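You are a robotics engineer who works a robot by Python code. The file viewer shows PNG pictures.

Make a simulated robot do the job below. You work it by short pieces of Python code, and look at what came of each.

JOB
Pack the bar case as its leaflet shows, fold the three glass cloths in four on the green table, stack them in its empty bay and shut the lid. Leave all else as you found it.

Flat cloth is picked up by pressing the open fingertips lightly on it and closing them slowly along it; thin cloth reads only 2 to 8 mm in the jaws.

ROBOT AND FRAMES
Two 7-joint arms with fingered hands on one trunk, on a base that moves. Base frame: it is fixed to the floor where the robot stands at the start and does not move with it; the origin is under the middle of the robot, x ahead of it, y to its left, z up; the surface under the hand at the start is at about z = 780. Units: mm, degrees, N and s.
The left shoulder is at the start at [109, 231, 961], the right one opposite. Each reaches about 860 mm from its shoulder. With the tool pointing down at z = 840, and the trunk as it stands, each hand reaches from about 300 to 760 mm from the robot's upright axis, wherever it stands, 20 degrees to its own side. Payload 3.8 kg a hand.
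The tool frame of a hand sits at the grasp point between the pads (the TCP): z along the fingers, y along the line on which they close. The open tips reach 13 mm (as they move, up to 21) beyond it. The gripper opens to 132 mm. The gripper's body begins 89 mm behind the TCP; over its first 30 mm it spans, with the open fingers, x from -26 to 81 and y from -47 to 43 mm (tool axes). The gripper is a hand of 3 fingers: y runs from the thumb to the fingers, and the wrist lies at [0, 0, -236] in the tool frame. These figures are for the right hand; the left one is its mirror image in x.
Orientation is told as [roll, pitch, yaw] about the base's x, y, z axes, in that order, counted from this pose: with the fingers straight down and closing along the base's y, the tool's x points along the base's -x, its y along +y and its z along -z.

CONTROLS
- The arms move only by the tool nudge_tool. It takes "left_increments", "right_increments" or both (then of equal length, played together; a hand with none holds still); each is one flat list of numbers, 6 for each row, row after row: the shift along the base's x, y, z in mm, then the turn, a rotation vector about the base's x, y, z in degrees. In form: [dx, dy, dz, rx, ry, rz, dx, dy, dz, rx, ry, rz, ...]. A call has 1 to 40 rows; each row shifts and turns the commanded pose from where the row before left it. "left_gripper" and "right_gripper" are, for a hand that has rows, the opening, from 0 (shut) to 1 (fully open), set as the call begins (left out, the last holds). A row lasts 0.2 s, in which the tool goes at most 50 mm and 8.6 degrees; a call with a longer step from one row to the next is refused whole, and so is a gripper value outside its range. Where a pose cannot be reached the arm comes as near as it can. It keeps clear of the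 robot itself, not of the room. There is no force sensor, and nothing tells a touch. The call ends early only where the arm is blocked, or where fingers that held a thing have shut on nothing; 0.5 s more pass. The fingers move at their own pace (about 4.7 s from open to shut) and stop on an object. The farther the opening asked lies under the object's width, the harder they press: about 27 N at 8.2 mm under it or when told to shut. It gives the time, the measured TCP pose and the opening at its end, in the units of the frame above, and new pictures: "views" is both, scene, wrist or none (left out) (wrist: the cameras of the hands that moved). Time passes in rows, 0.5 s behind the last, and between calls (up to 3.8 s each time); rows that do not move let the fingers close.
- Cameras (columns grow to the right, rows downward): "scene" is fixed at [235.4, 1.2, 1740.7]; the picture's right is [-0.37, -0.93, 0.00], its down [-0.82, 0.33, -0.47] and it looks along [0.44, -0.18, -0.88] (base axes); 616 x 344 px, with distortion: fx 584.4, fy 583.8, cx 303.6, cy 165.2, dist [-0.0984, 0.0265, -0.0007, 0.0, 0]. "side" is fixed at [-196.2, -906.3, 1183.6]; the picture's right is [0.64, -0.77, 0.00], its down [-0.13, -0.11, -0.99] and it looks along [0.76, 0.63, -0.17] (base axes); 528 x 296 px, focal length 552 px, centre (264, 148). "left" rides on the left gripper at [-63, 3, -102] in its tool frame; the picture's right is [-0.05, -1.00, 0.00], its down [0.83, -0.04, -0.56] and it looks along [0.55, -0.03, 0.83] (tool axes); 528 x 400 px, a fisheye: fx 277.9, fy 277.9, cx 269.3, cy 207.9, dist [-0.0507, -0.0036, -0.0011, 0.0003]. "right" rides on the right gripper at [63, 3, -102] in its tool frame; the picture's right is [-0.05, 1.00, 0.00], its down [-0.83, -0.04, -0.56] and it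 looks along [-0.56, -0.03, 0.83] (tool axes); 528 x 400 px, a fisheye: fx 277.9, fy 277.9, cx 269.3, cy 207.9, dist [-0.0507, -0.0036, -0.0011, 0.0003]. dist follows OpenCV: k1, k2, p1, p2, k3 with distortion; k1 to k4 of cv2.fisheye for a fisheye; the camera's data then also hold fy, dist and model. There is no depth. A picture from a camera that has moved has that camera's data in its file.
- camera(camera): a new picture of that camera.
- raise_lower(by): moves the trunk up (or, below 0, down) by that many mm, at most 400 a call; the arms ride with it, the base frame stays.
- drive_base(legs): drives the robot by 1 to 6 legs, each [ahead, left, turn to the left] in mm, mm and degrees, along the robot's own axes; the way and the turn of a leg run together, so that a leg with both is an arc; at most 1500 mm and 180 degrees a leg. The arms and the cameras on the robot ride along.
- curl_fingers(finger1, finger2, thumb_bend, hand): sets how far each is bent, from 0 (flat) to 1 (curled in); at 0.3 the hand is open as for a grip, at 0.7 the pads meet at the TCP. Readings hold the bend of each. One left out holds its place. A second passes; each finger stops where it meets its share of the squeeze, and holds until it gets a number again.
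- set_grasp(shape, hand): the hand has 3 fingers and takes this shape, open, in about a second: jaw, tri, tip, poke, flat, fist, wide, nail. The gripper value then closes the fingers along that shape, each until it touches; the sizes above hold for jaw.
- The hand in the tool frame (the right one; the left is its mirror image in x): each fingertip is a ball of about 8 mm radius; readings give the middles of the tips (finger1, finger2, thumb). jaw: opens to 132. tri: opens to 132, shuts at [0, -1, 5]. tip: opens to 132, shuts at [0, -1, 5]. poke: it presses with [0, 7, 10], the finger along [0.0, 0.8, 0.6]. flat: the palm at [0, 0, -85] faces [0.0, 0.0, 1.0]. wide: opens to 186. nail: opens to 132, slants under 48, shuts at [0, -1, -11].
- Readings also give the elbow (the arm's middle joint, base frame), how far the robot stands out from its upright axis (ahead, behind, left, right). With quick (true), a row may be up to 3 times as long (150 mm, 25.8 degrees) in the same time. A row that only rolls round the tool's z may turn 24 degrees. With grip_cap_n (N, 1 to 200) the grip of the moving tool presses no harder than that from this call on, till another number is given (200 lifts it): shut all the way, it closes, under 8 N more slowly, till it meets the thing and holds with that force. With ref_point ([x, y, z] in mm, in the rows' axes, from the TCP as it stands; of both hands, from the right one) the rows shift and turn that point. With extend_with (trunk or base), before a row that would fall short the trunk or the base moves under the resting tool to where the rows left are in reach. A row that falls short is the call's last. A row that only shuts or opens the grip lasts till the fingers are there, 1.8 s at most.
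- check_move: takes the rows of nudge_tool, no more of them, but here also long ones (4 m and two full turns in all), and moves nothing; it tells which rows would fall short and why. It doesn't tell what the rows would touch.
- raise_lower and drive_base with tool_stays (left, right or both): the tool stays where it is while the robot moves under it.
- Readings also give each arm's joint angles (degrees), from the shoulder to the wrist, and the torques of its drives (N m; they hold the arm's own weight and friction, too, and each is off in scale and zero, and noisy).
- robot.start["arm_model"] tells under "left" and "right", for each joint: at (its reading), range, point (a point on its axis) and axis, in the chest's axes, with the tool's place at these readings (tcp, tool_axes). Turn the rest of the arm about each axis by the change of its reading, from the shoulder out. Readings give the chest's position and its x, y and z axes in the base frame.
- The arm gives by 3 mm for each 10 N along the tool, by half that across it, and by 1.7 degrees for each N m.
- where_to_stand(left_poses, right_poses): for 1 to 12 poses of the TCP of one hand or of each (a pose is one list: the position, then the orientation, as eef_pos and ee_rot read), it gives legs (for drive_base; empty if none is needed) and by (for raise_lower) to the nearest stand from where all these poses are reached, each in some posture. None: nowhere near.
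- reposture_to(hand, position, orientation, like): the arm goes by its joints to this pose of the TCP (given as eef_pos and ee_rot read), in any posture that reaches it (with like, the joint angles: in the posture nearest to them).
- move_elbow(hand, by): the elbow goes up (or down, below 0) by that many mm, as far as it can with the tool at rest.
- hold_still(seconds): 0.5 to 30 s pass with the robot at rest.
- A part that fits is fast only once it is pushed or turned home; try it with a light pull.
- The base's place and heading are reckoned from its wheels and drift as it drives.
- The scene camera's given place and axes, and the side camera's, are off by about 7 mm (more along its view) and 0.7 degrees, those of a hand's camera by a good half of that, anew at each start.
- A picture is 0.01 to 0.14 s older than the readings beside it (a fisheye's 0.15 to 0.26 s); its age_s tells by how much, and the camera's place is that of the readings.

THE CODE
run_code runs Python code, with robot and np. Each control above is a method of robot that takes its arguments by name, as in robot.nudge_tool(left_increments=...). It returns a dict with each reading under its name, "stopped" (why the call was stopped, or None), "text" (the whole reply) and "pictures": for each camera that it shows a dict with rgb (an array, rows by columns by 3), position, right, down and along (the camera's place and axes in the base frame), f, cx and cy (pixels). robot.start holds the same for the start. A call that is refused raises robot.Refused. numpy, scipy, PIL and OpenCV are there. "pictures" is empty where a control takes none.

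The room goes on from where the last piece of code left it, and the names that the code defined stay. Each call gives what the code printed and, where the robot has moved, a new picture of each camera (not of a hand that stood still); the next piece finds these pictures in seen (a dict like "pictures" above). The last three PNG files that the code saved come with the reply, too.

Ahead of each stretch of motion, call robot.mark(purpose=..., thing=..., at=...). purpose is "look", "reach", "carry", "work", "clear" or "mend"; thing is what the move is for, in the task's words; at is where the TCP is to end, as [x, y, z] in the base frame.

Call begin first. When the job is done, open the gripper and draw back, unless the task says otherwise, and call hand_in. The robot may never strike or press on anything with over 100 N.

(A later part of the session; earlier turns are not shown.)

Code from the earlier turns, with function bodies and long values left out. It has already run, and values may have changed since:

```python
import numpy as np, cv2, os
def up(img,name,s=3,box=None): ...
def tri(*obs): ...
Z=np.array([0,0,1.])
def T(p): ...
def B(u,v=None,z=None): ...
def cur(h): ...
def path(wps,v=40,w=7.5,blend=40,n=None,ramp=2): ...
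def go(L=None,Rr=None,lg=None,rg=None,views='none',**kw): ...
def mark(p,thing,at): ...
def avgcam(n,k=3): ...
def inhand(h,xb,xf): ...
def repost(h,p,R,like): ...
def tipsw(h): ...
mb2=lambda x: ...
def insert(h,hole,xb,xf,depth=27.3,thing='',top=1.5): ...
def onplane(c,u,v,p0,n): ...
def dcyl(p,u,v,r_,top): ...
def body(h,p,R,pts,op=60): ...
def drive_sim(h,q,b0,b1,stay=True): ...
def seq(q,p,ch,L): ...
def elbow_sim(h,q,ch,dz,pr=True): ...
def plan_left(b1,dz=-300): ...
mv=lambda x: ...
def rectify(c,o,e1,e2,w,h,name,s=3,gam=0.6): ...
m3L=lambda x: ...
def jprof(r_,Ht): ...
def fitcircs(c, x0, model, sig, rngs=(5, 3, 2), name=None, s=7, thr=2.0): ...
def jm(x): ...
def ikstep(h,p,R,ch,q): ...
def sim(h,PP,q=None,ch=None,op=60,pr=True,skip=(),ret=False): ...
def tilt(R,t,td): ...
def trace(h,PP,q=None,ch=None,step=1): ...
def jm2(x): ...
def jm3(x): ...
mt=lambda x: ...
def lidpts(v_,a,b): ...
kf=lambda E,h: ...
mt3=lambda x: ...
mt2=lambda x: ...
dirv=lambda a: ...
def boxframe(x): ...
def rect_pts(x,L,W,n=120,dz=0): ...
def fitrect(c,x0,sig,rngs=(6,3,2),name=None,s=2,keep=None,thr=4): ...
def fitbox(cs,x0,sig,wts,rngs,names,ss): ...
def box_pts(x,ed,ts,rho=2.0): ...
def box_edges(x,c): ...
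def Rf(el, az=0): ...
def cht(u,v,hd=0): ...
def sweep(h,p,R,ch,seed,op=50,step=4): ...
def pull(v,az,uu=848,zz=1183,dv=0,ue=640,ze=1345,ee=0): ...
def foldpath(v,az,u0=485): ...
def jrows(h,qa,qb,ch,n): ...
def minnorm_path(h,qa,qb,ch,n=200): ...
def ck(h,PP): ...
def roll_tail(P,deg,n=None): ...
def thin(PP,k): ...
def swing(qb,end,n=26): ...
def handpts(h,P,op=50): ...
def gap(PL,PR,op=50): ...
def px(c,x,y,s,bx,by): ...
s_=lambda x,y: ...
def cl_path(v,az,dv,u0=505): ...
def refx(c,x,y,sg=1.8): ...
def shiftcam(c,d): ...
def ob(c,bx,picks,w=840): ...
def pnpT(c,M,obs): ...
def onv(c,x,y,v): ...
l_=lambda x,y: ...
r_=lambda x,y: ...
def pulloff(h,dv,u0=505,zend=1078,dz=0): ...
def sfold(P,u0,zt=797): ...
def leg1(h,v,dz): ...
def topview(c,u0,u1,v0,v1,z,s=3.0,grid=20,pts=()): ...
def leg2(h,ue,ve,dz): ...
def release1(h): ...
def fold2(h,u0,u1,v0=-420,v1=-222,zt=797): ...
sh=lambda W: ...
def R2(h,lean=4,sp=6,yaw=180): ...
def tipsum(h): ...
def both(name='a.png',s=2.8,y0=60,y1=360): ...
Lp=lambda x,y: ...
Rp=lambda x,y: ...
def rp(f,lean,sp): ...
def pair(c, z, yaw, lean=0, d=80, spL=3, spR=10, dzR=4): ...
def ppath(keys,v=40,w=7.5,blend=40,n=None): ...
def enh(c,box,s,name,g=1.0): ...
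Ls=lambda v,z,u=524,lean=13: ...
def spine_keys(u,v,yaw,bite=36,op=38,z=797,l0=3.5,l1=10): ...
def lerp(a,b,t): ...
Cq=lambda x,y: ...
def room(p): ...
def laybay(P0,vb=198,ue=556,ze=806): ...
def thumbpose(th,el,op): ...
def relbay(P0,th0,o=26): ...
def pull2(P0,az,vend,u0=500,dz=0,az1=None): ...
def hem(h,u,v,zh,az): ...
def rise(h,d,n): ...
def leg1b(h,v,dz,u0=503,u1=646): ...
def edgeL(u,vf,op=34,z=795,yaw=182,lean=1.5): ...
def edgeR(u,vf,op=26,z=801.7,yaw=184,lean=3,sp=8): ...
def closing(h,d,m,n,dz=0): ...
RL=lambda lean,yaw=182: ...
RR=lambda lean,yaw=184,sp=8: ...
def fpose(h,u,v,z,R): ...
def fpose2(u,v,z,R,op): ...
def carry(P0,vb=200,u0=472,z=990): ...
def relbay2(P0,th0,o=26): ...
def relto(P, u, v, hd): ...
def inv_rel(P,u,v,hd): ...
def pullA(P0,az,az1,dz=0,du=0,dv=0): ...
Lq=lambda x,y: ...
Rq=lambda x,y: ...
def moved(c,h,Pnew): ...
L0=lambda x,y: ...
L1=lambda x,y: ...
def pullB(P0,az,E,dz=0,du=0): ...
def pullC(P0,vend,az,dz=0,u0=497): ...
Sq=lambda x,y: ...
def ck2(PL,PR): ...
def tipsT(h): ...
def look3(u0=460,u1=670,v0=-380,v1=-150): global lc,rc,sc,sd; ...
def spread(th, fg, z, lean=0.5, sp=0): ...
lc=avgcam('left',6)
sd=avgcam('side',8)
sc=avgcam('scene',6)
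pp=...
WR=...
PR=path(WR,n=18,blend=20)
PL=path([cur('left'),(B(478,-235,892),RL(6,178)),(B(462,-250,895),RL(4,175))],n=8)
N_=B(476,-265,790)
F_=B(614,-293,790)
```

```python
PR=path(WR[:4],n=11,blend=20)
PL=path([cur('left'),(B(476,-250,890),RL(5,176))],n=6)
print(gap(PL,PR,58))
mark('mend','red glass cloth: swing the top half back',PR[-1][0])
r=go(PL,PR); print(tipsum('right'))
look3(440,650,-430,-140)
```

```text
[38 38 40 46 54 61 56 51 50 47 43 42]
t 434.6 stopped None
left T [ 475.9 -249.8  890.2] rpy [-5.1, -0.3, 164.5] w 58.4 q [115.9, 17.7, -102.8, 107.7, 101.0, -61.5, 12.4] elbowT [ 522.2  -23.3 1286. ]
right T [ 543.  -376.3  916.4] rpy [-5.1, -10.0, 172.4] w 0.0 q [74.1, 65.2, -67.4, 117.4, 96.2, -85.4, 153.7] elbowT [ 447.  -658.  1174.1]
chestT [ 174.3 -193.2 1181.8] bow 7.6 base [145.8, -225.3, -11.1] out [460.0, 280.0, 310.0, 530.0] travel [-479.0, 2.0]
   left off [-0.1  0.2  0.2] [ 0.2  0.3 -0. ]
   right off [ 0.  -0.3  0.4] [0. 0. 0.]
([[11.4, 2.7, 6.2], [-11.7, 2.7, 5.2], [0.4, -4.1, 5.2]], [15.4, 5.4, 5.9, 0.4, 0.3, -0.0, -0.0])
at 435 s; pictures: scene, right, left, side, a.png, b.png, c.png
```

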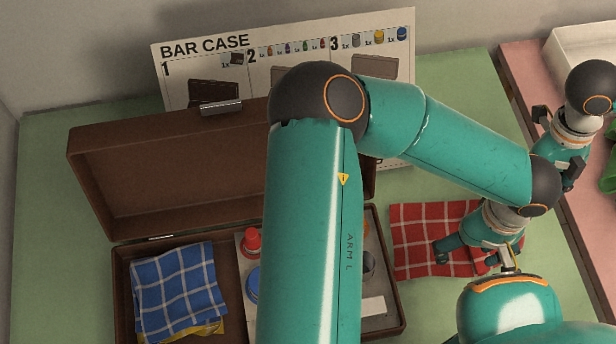

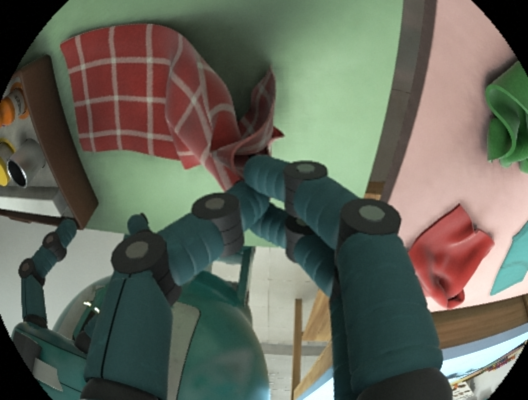

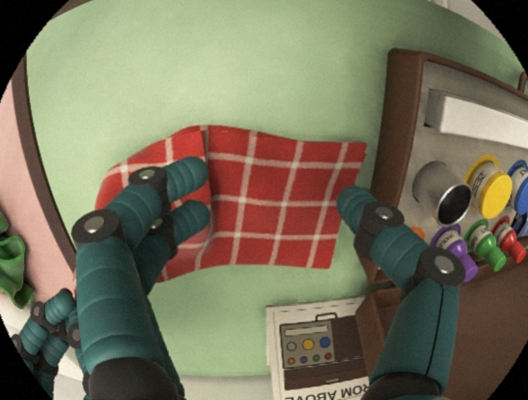

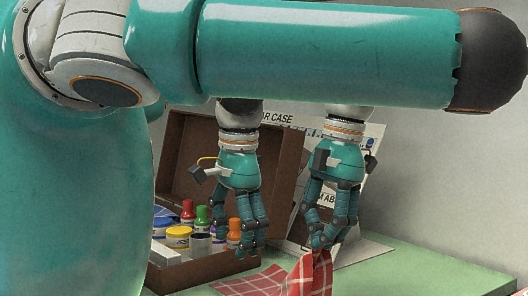

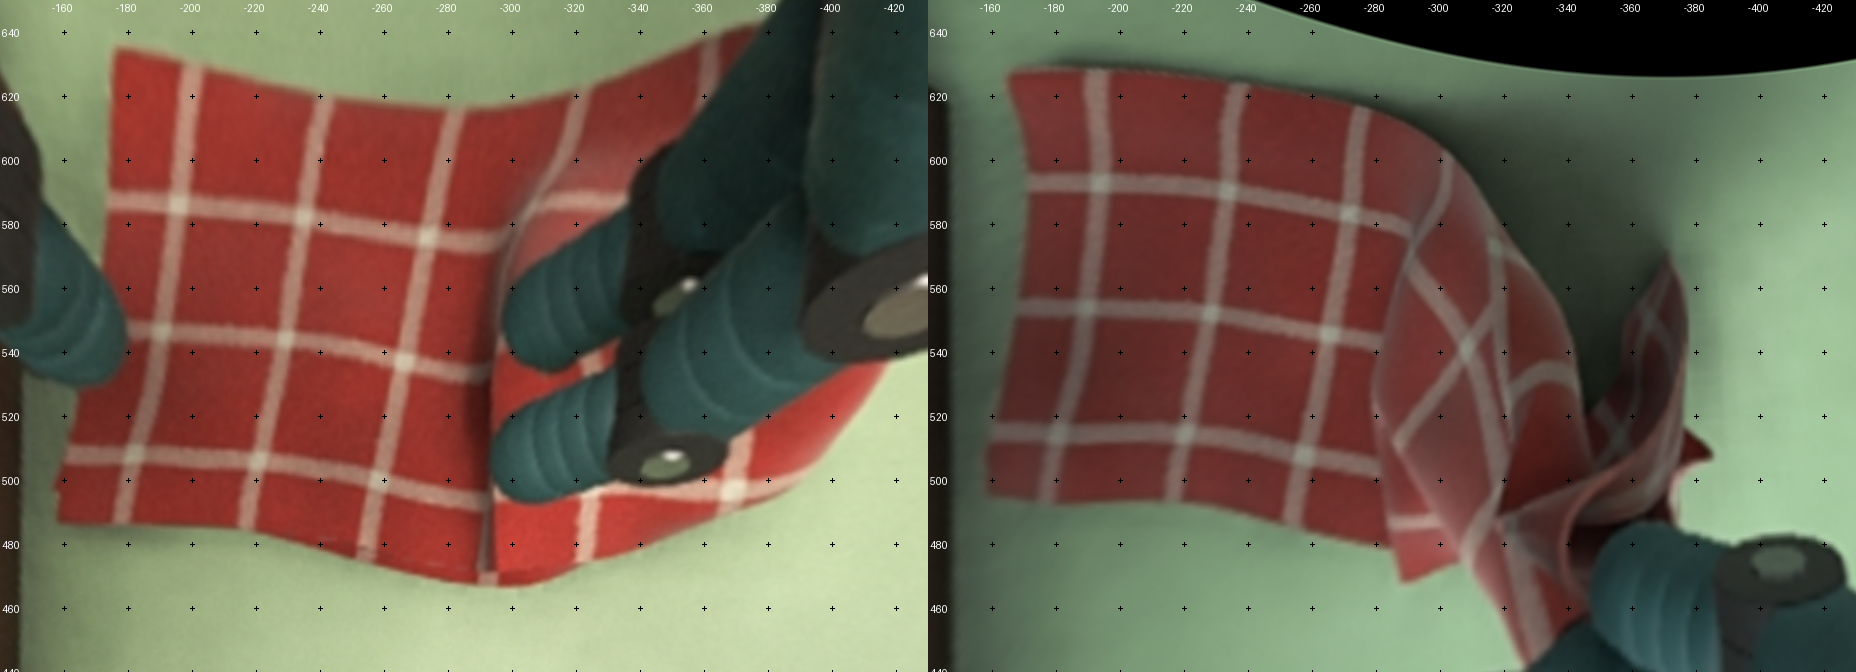

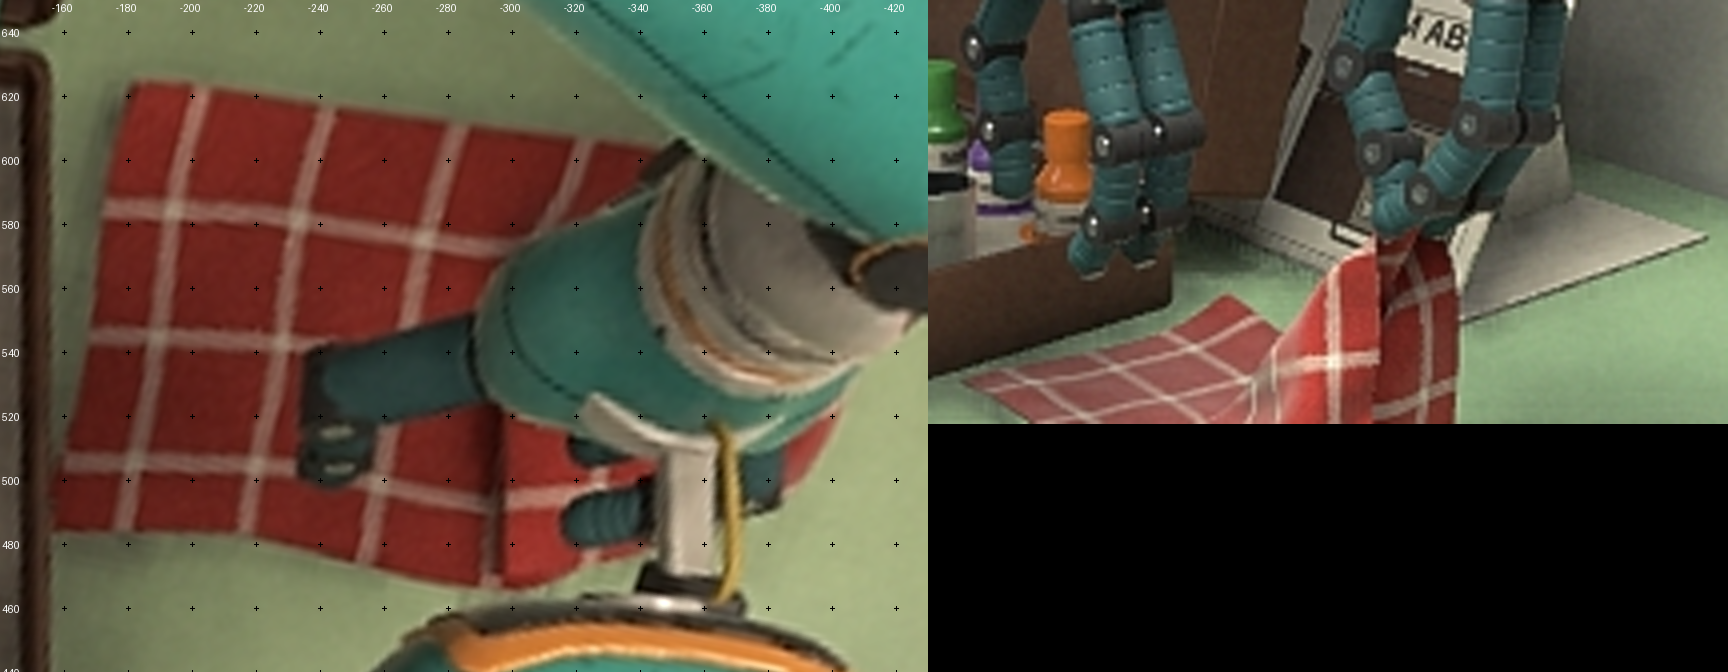

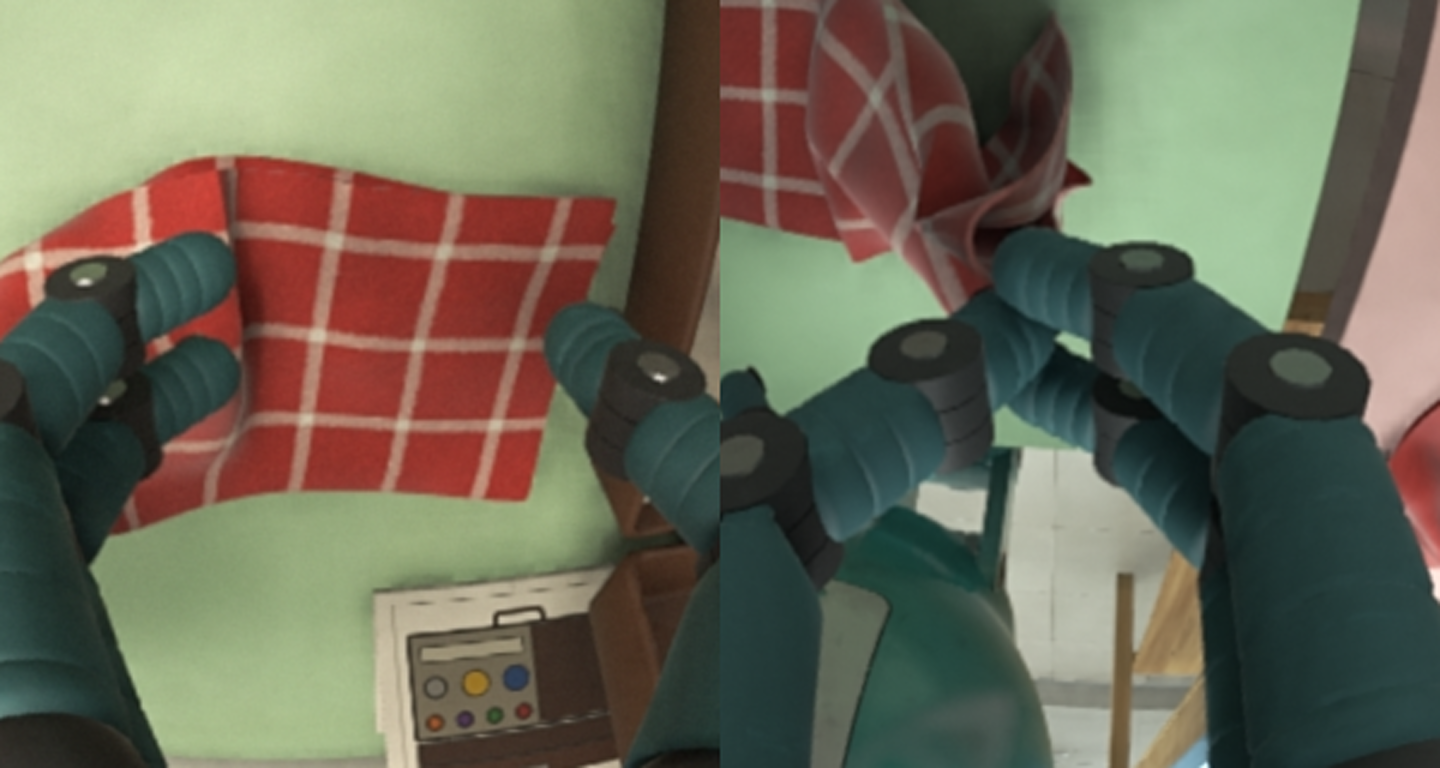

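```python
lc=avgcam('left',5); sd=avgcam('side',8); sc=avgcam('scene',5); rc=avgcam('right',6)
a=(255*(rc['rgb']/255.)**0.7).astype(np.uint8)
up(a,'a.png',8,(150,30,310,200)); up(sd['rgb'],'b.png',14,(265,236,355,296)); up(lc['rgb'],'c.png',6,(20,110,230,330))
```

```text
at 435 s; pictures: a.png, b.png, c.png
```

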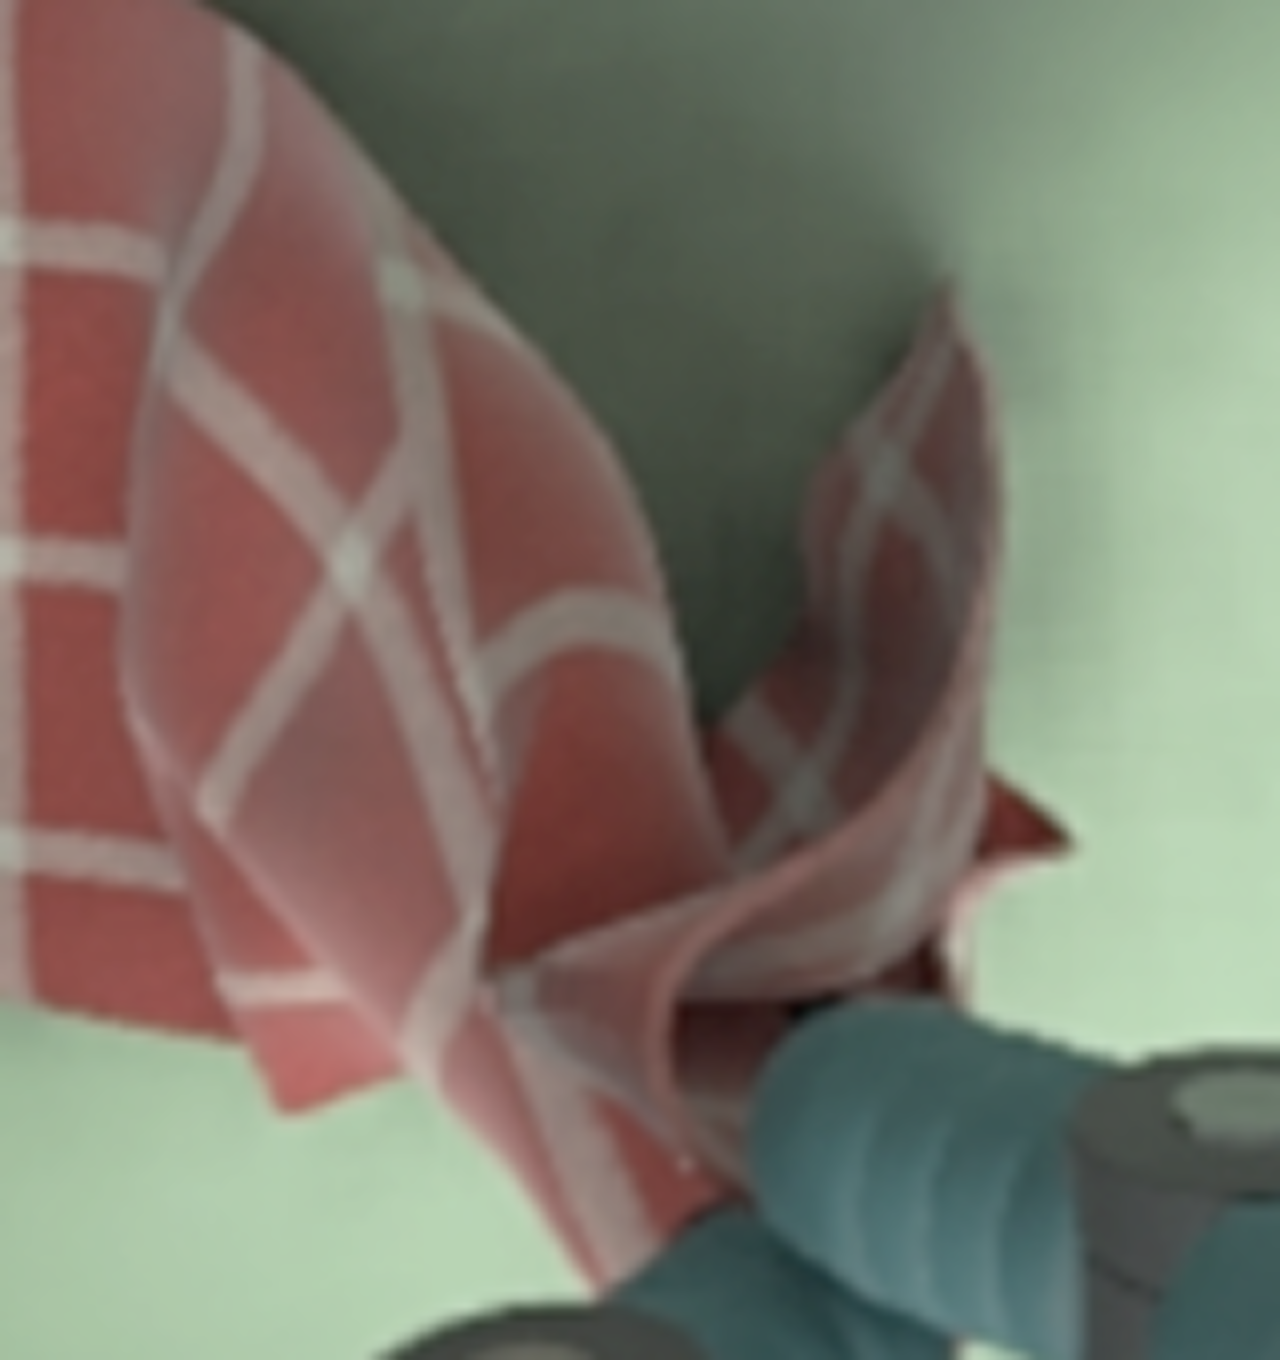

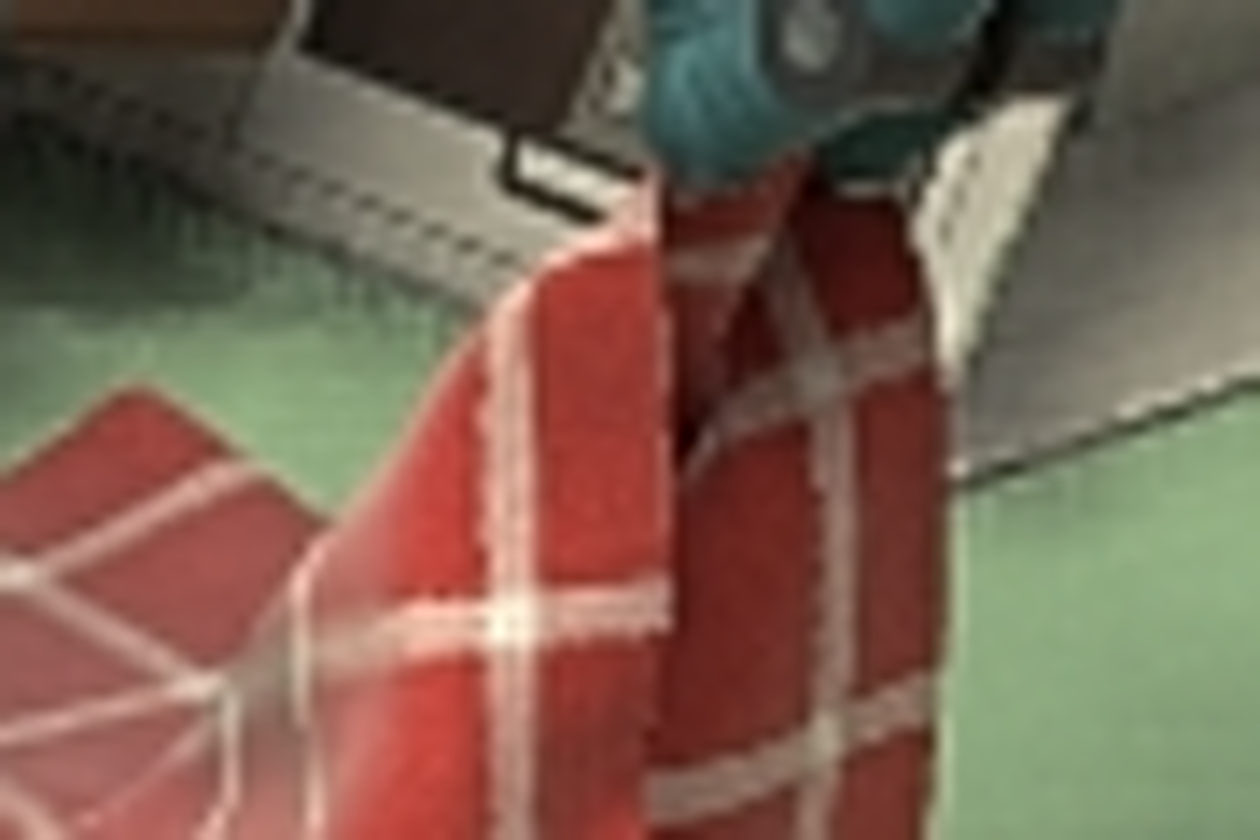

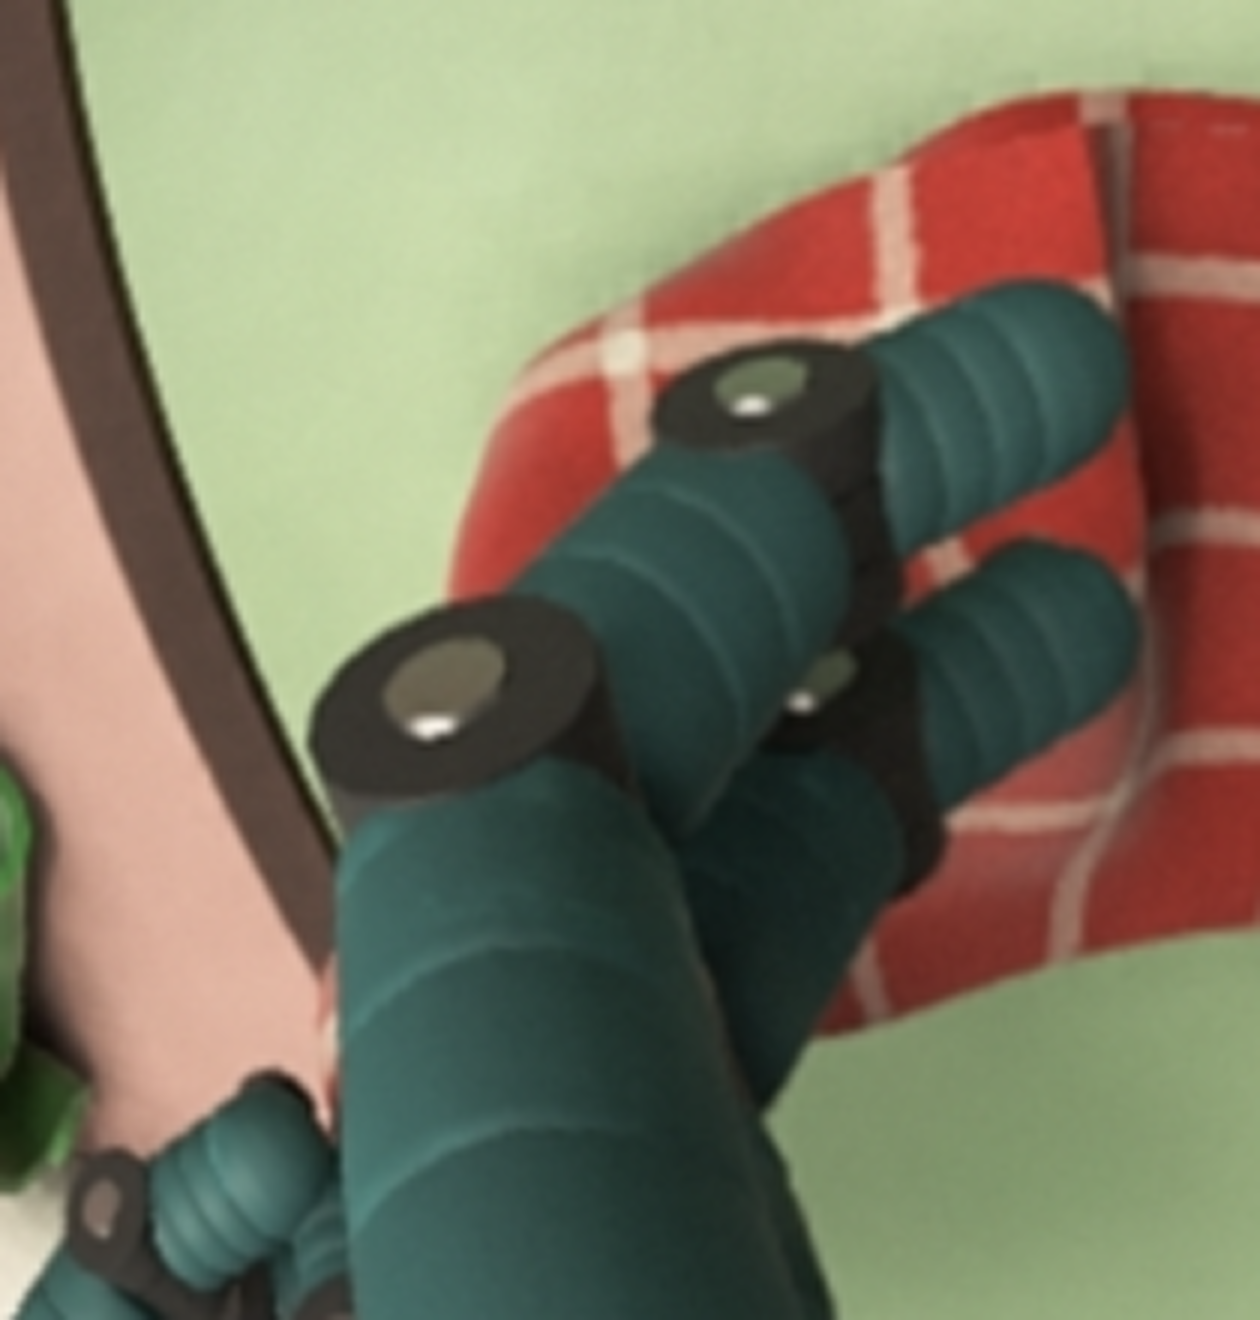

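```python
for u,v,lean,yaw in[(605,-375,5,180),(605,-375,12,180),(605,-385,0,170),(570,-385,8,180),(570,-385,15,180),(605,-360,15,180)]:
    P=(B(u,v,803),RL(lean,yaw)); print(u,v,lean,yaw,end=' '); sim('left',path([cur('left'),(P[0]+Z*40,P[1]),P]),op=40)
PRr=path([cur('right'),(B(600,-392,895),RR(4,183,13)),(B(650,-392,868),RR(3,183,16)),(B(668,-388,855),RR(3,183,18))],n=9); sim('right',PRr,op=0)
print(gap([(B(605,-370,800),RL(5,180))],[PRr[-1]],40))
```

```text
605 -375 5 180 left 8 rows err 0.0 q [  99.  -14. -102.   37.  106.  -72.  -22.] elb [ 471. -150. 1143.] margin [ 55.   9.  44.  35.  56.  42. 150.] dq 17 {'table': (6, 'fing', 8)}
605 -375 12 180 left 8 rows err 9.7 q [ 95. -22. -90.  21.  90. -83. -28.] elb [ 437. -180. 1118.] margin [ 55.   0.  44.  18.  55.  31. 144.] dq 26 {'table': (3, 'fing', 8)}
605 -385 0 170 left 8 rows err 0.0 q [  99.  -10. -100.   42.  105.  -67.  -30.] elb [ 483. -134. 1147.] margin [ 55.  13.  44.  39.  58.  47. 142.] dq 15 {'table': (8, 'fing', 8)}
570 -385 8 180 left 8 rows err 0.0 q [ 101.  -16. -103.   40.  106.  -74.  -16.] elb [ 462. -162. 1147.] margin [ 55.   7.  44.  38.  56.  40. 156.] dq 16 {'table': (4, 'fing', 8)}
570 -385 15 180 left 8 rows err 11.8 q [ 95. -22. -90.  28.  88. -86. -20.] elb [ 437. -180. 1119.] margin [ 55.   1.  44.  26.  54.  28. 152.] dq 25 {'table': (1, 'fing', 8)}
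605 -360 15 180 left 8 rows err 8.0 q [ 94. -22. -90.  21.  88. -86. -28.] elb [ 437. -179. 1116.] margin [ 55.   0.  43.  18.  55.  29. 144.] dq 25 {'table': (1, 'fing', 8)}
right 9 rows err 0.0 q [ 77.  45. -72.  71.  97. -92. 127.] elb [ 504. -569. 1135.] margin [93. 68. 75. 28. 67. 23. 20.] dq 7 {}
[20]
at 435 s; pictures: none, as the robot has not moved
```

```python
WR=[cur('right'),(B(527,-393,932),RR(4,183,10)),(B(535,-408,908),RR(4,183,11)),(B(595,-404,880),RR(3,183,14)),(B(642,-400,858),RR(3,183,17))]
PR=path(WR,n=14,blend=14); sim('right',PR,op=0); print(gap([cur('left')],PR,58)); print(ck('right',PR))
mark('mend','red glass cloth: stretch its end edge',PR[-1][0])
r=go(None,PR); print(tipsum('right'))
look3(440,680,-440,-140)
```

```text
right 14 rows err 0.0 q [ 75.  51. -72.  82.  97. -90. 132.] elb [ 488. -599. 1140.] margin [95. 74. 75. 23. 66. 25. 18.] dq 5 {}
[ 42  41  40  43  50  59  69  80  91 102 114 127 139 148 152]
every row is in reach
t 438.5 stopped None
right T [ 641.5 -399.5  857.5] rpy [-3.1, -16.9, 172.6] w 0.0 q [74.9, 51.0, -72.0, 82.1, 96.4, -90.5, 131.7] elbowT [ 488.2 -598.8 1139. ]
chestT [ 174.3 -193.1 1181.9] bow 7.5 base [145.8, -225.3, -11.1] out [580.0, 280.0, 310.0, 480.0] travel [-479.0, 2.0]
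   right off [-0.5  0.5 -0.5] [-0.  -0.1  0.2]
([[11.4, 2.7, 6.2], [-11.7, 2.7, 5.2], [0.1, -3.7, 3.3]], [19.7, 6.5, 5.6, 0.7, 0.1, -0.0, 0.0])
at 439 s; pictures: scene, right, side, a.png, b.png, c.png
```

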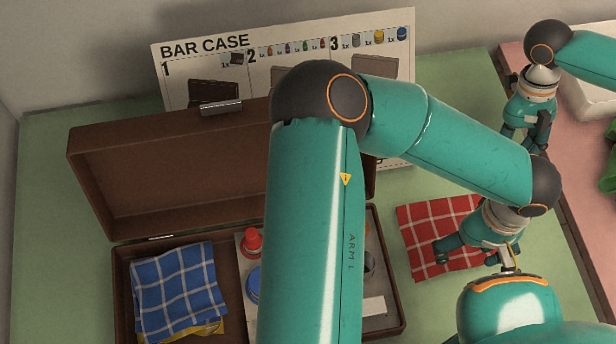

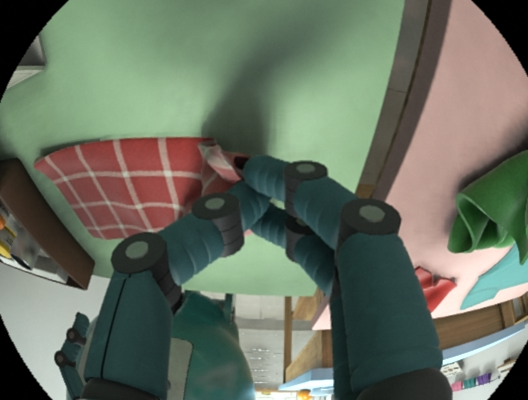

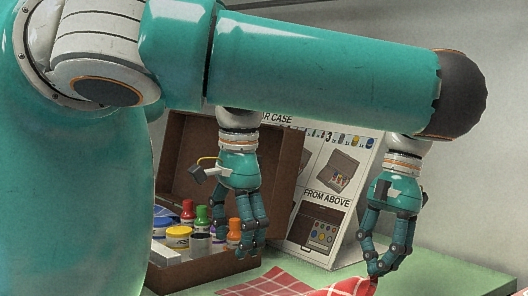

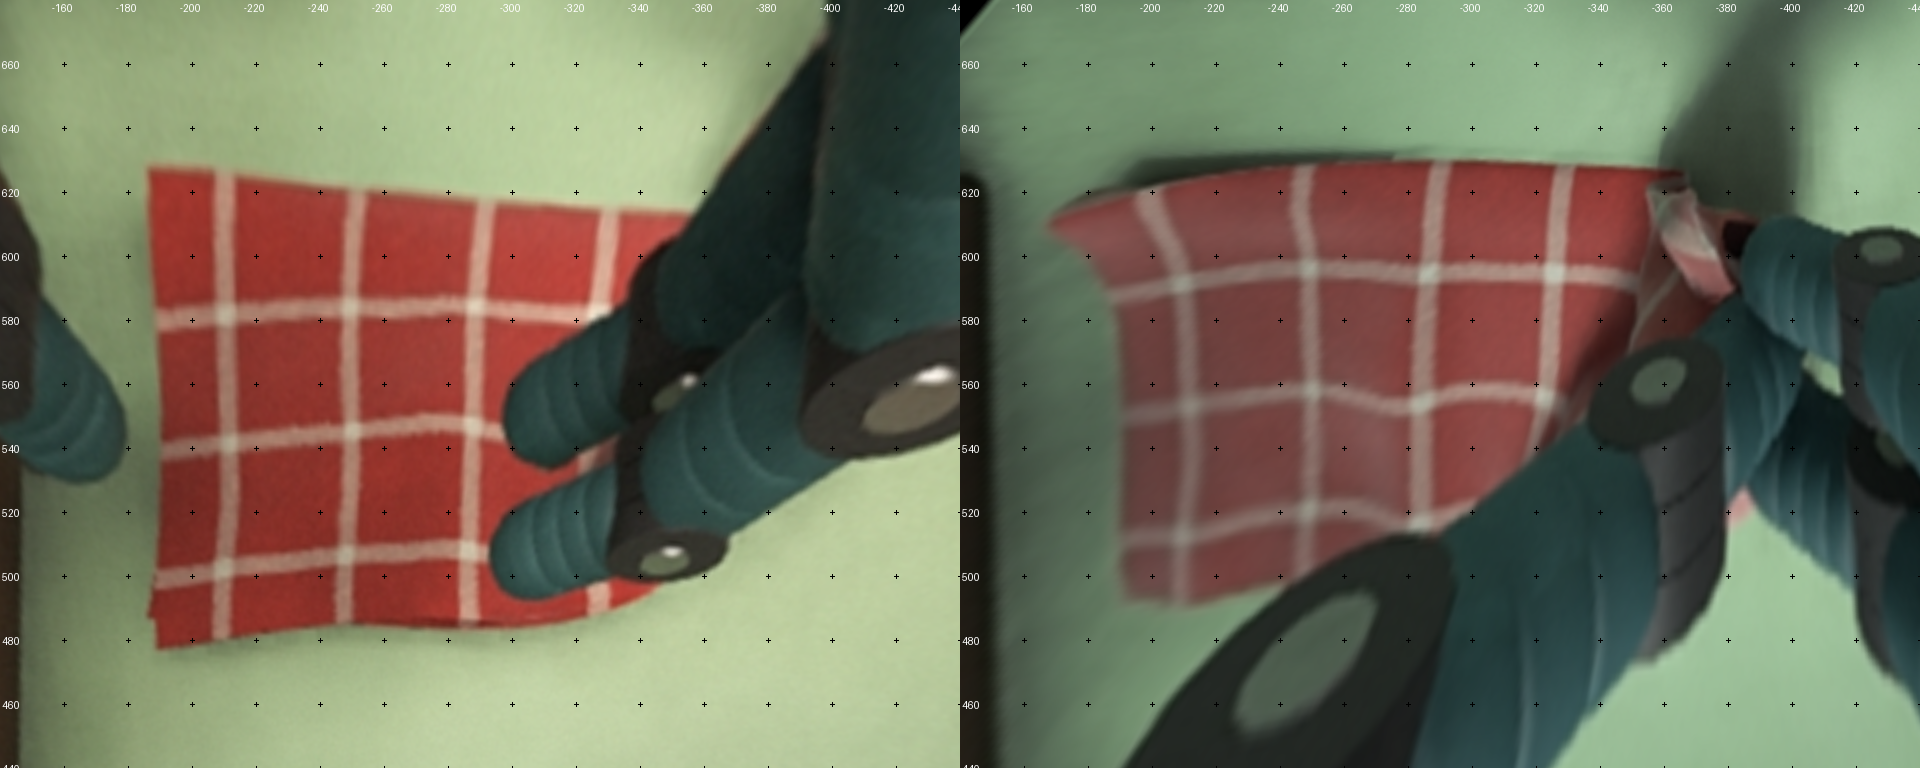

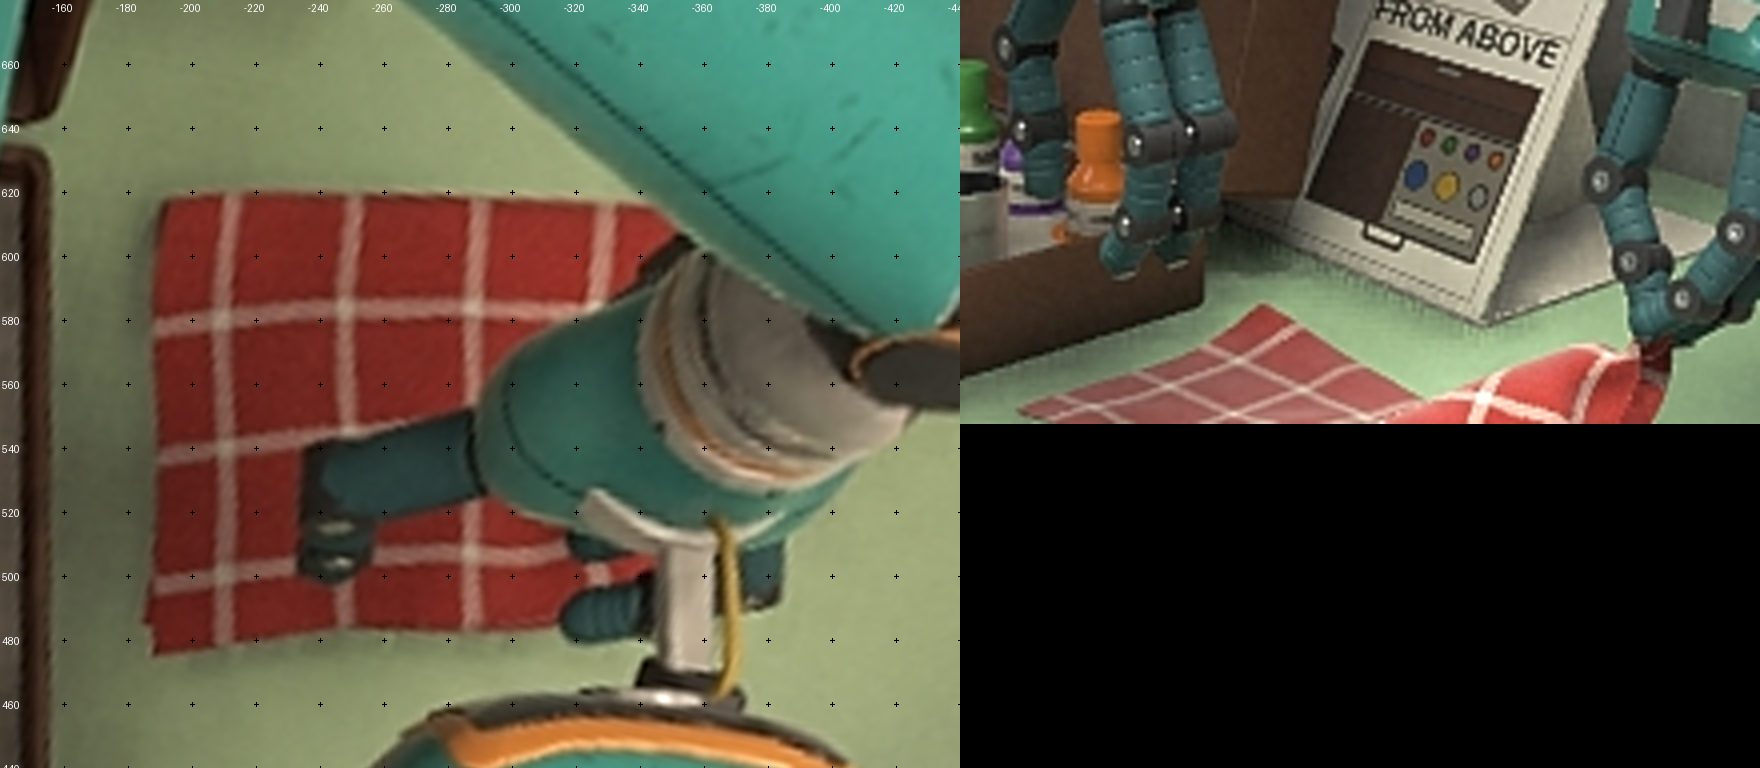

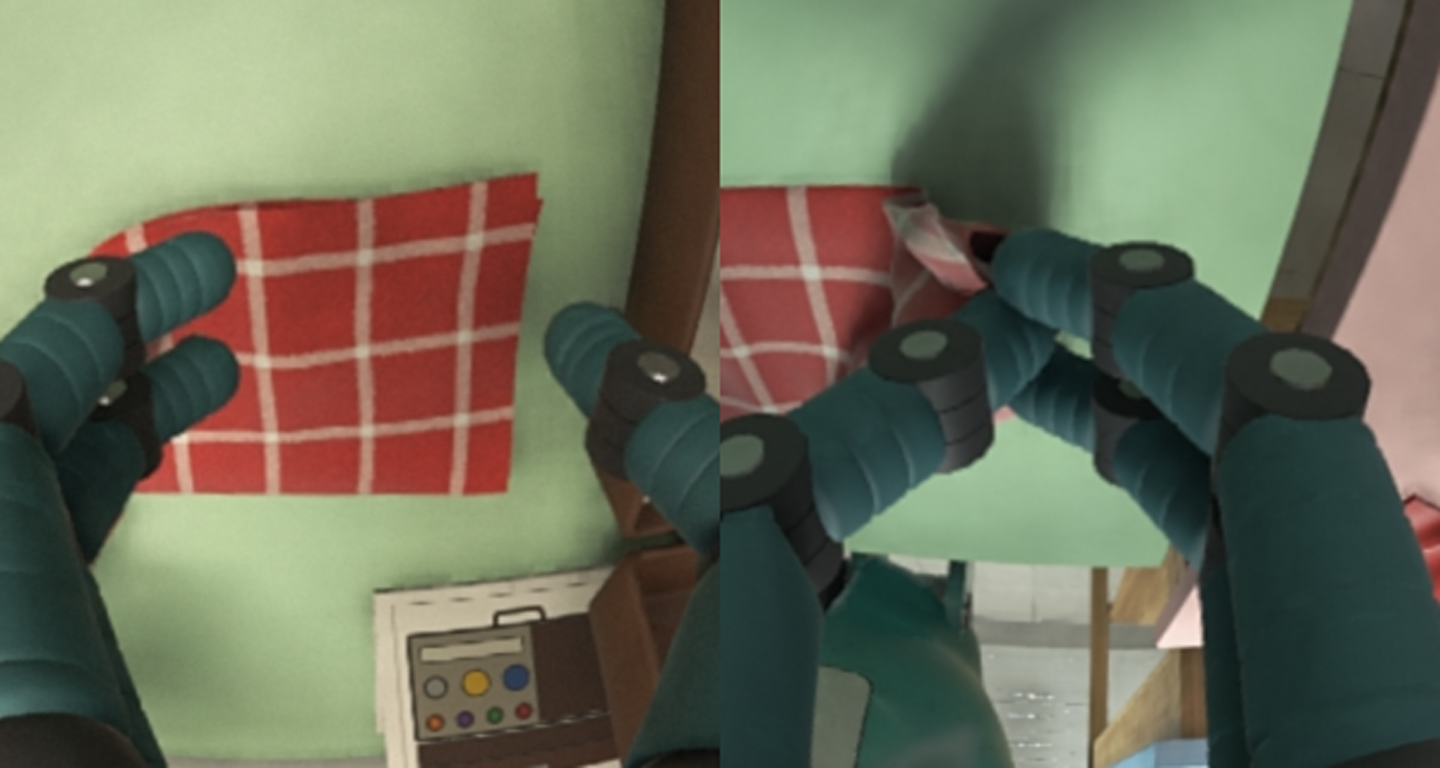

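```python
PL=path([cur('left'),(B(505,-340,890),RL(3,178)),(B(528,-392,876),RL(2,178))],n=7); sim('left',PL,op=58); print(gap(PL,[cur('right')],58)); print(ck('left',PL))
mark('mend','red glass cloth: reach for the near corners',PL[-1][0])
r=go(PL,lg=0.36)
look3(460,680,-470,-240)
up(lc['rgb'],'c.png',5,(150,110,380,310))
```

```text
left 7 rows err 0.0 q [112.  -4. -98.  68. 108. -68.  -3.] elb [ 492. -125. 1225.] margin [ 54.  19.  44.  38.  56.  47. 160.] dq 9 {}
[151 145 134 121  99  76  62  57]
every row is in reach
t 440.4 stopped None
left T [ 528.4 -392.5  875.7] rpy [-2.1, 0.1, 166.5] w 46.9 q [111.7, -4.1, -98.1, 67.2, 107.9, -68.3, -3.4] elbowT [ 492.1 -126.5 1224. ]
chestT [ 174.1 -193.2 1182. ] bow 7.5 base [145.8, -225.3, -11.1] out [580.0, 280.0, 320.0, 480.0] travel [-479.0, 2.0]
   left off [ 0.4 -0.5 -0.3] [ 0.1 -0.1  0. ]
at 440 s; pictures: scene, left, side, a.png, b.png, c.png
```

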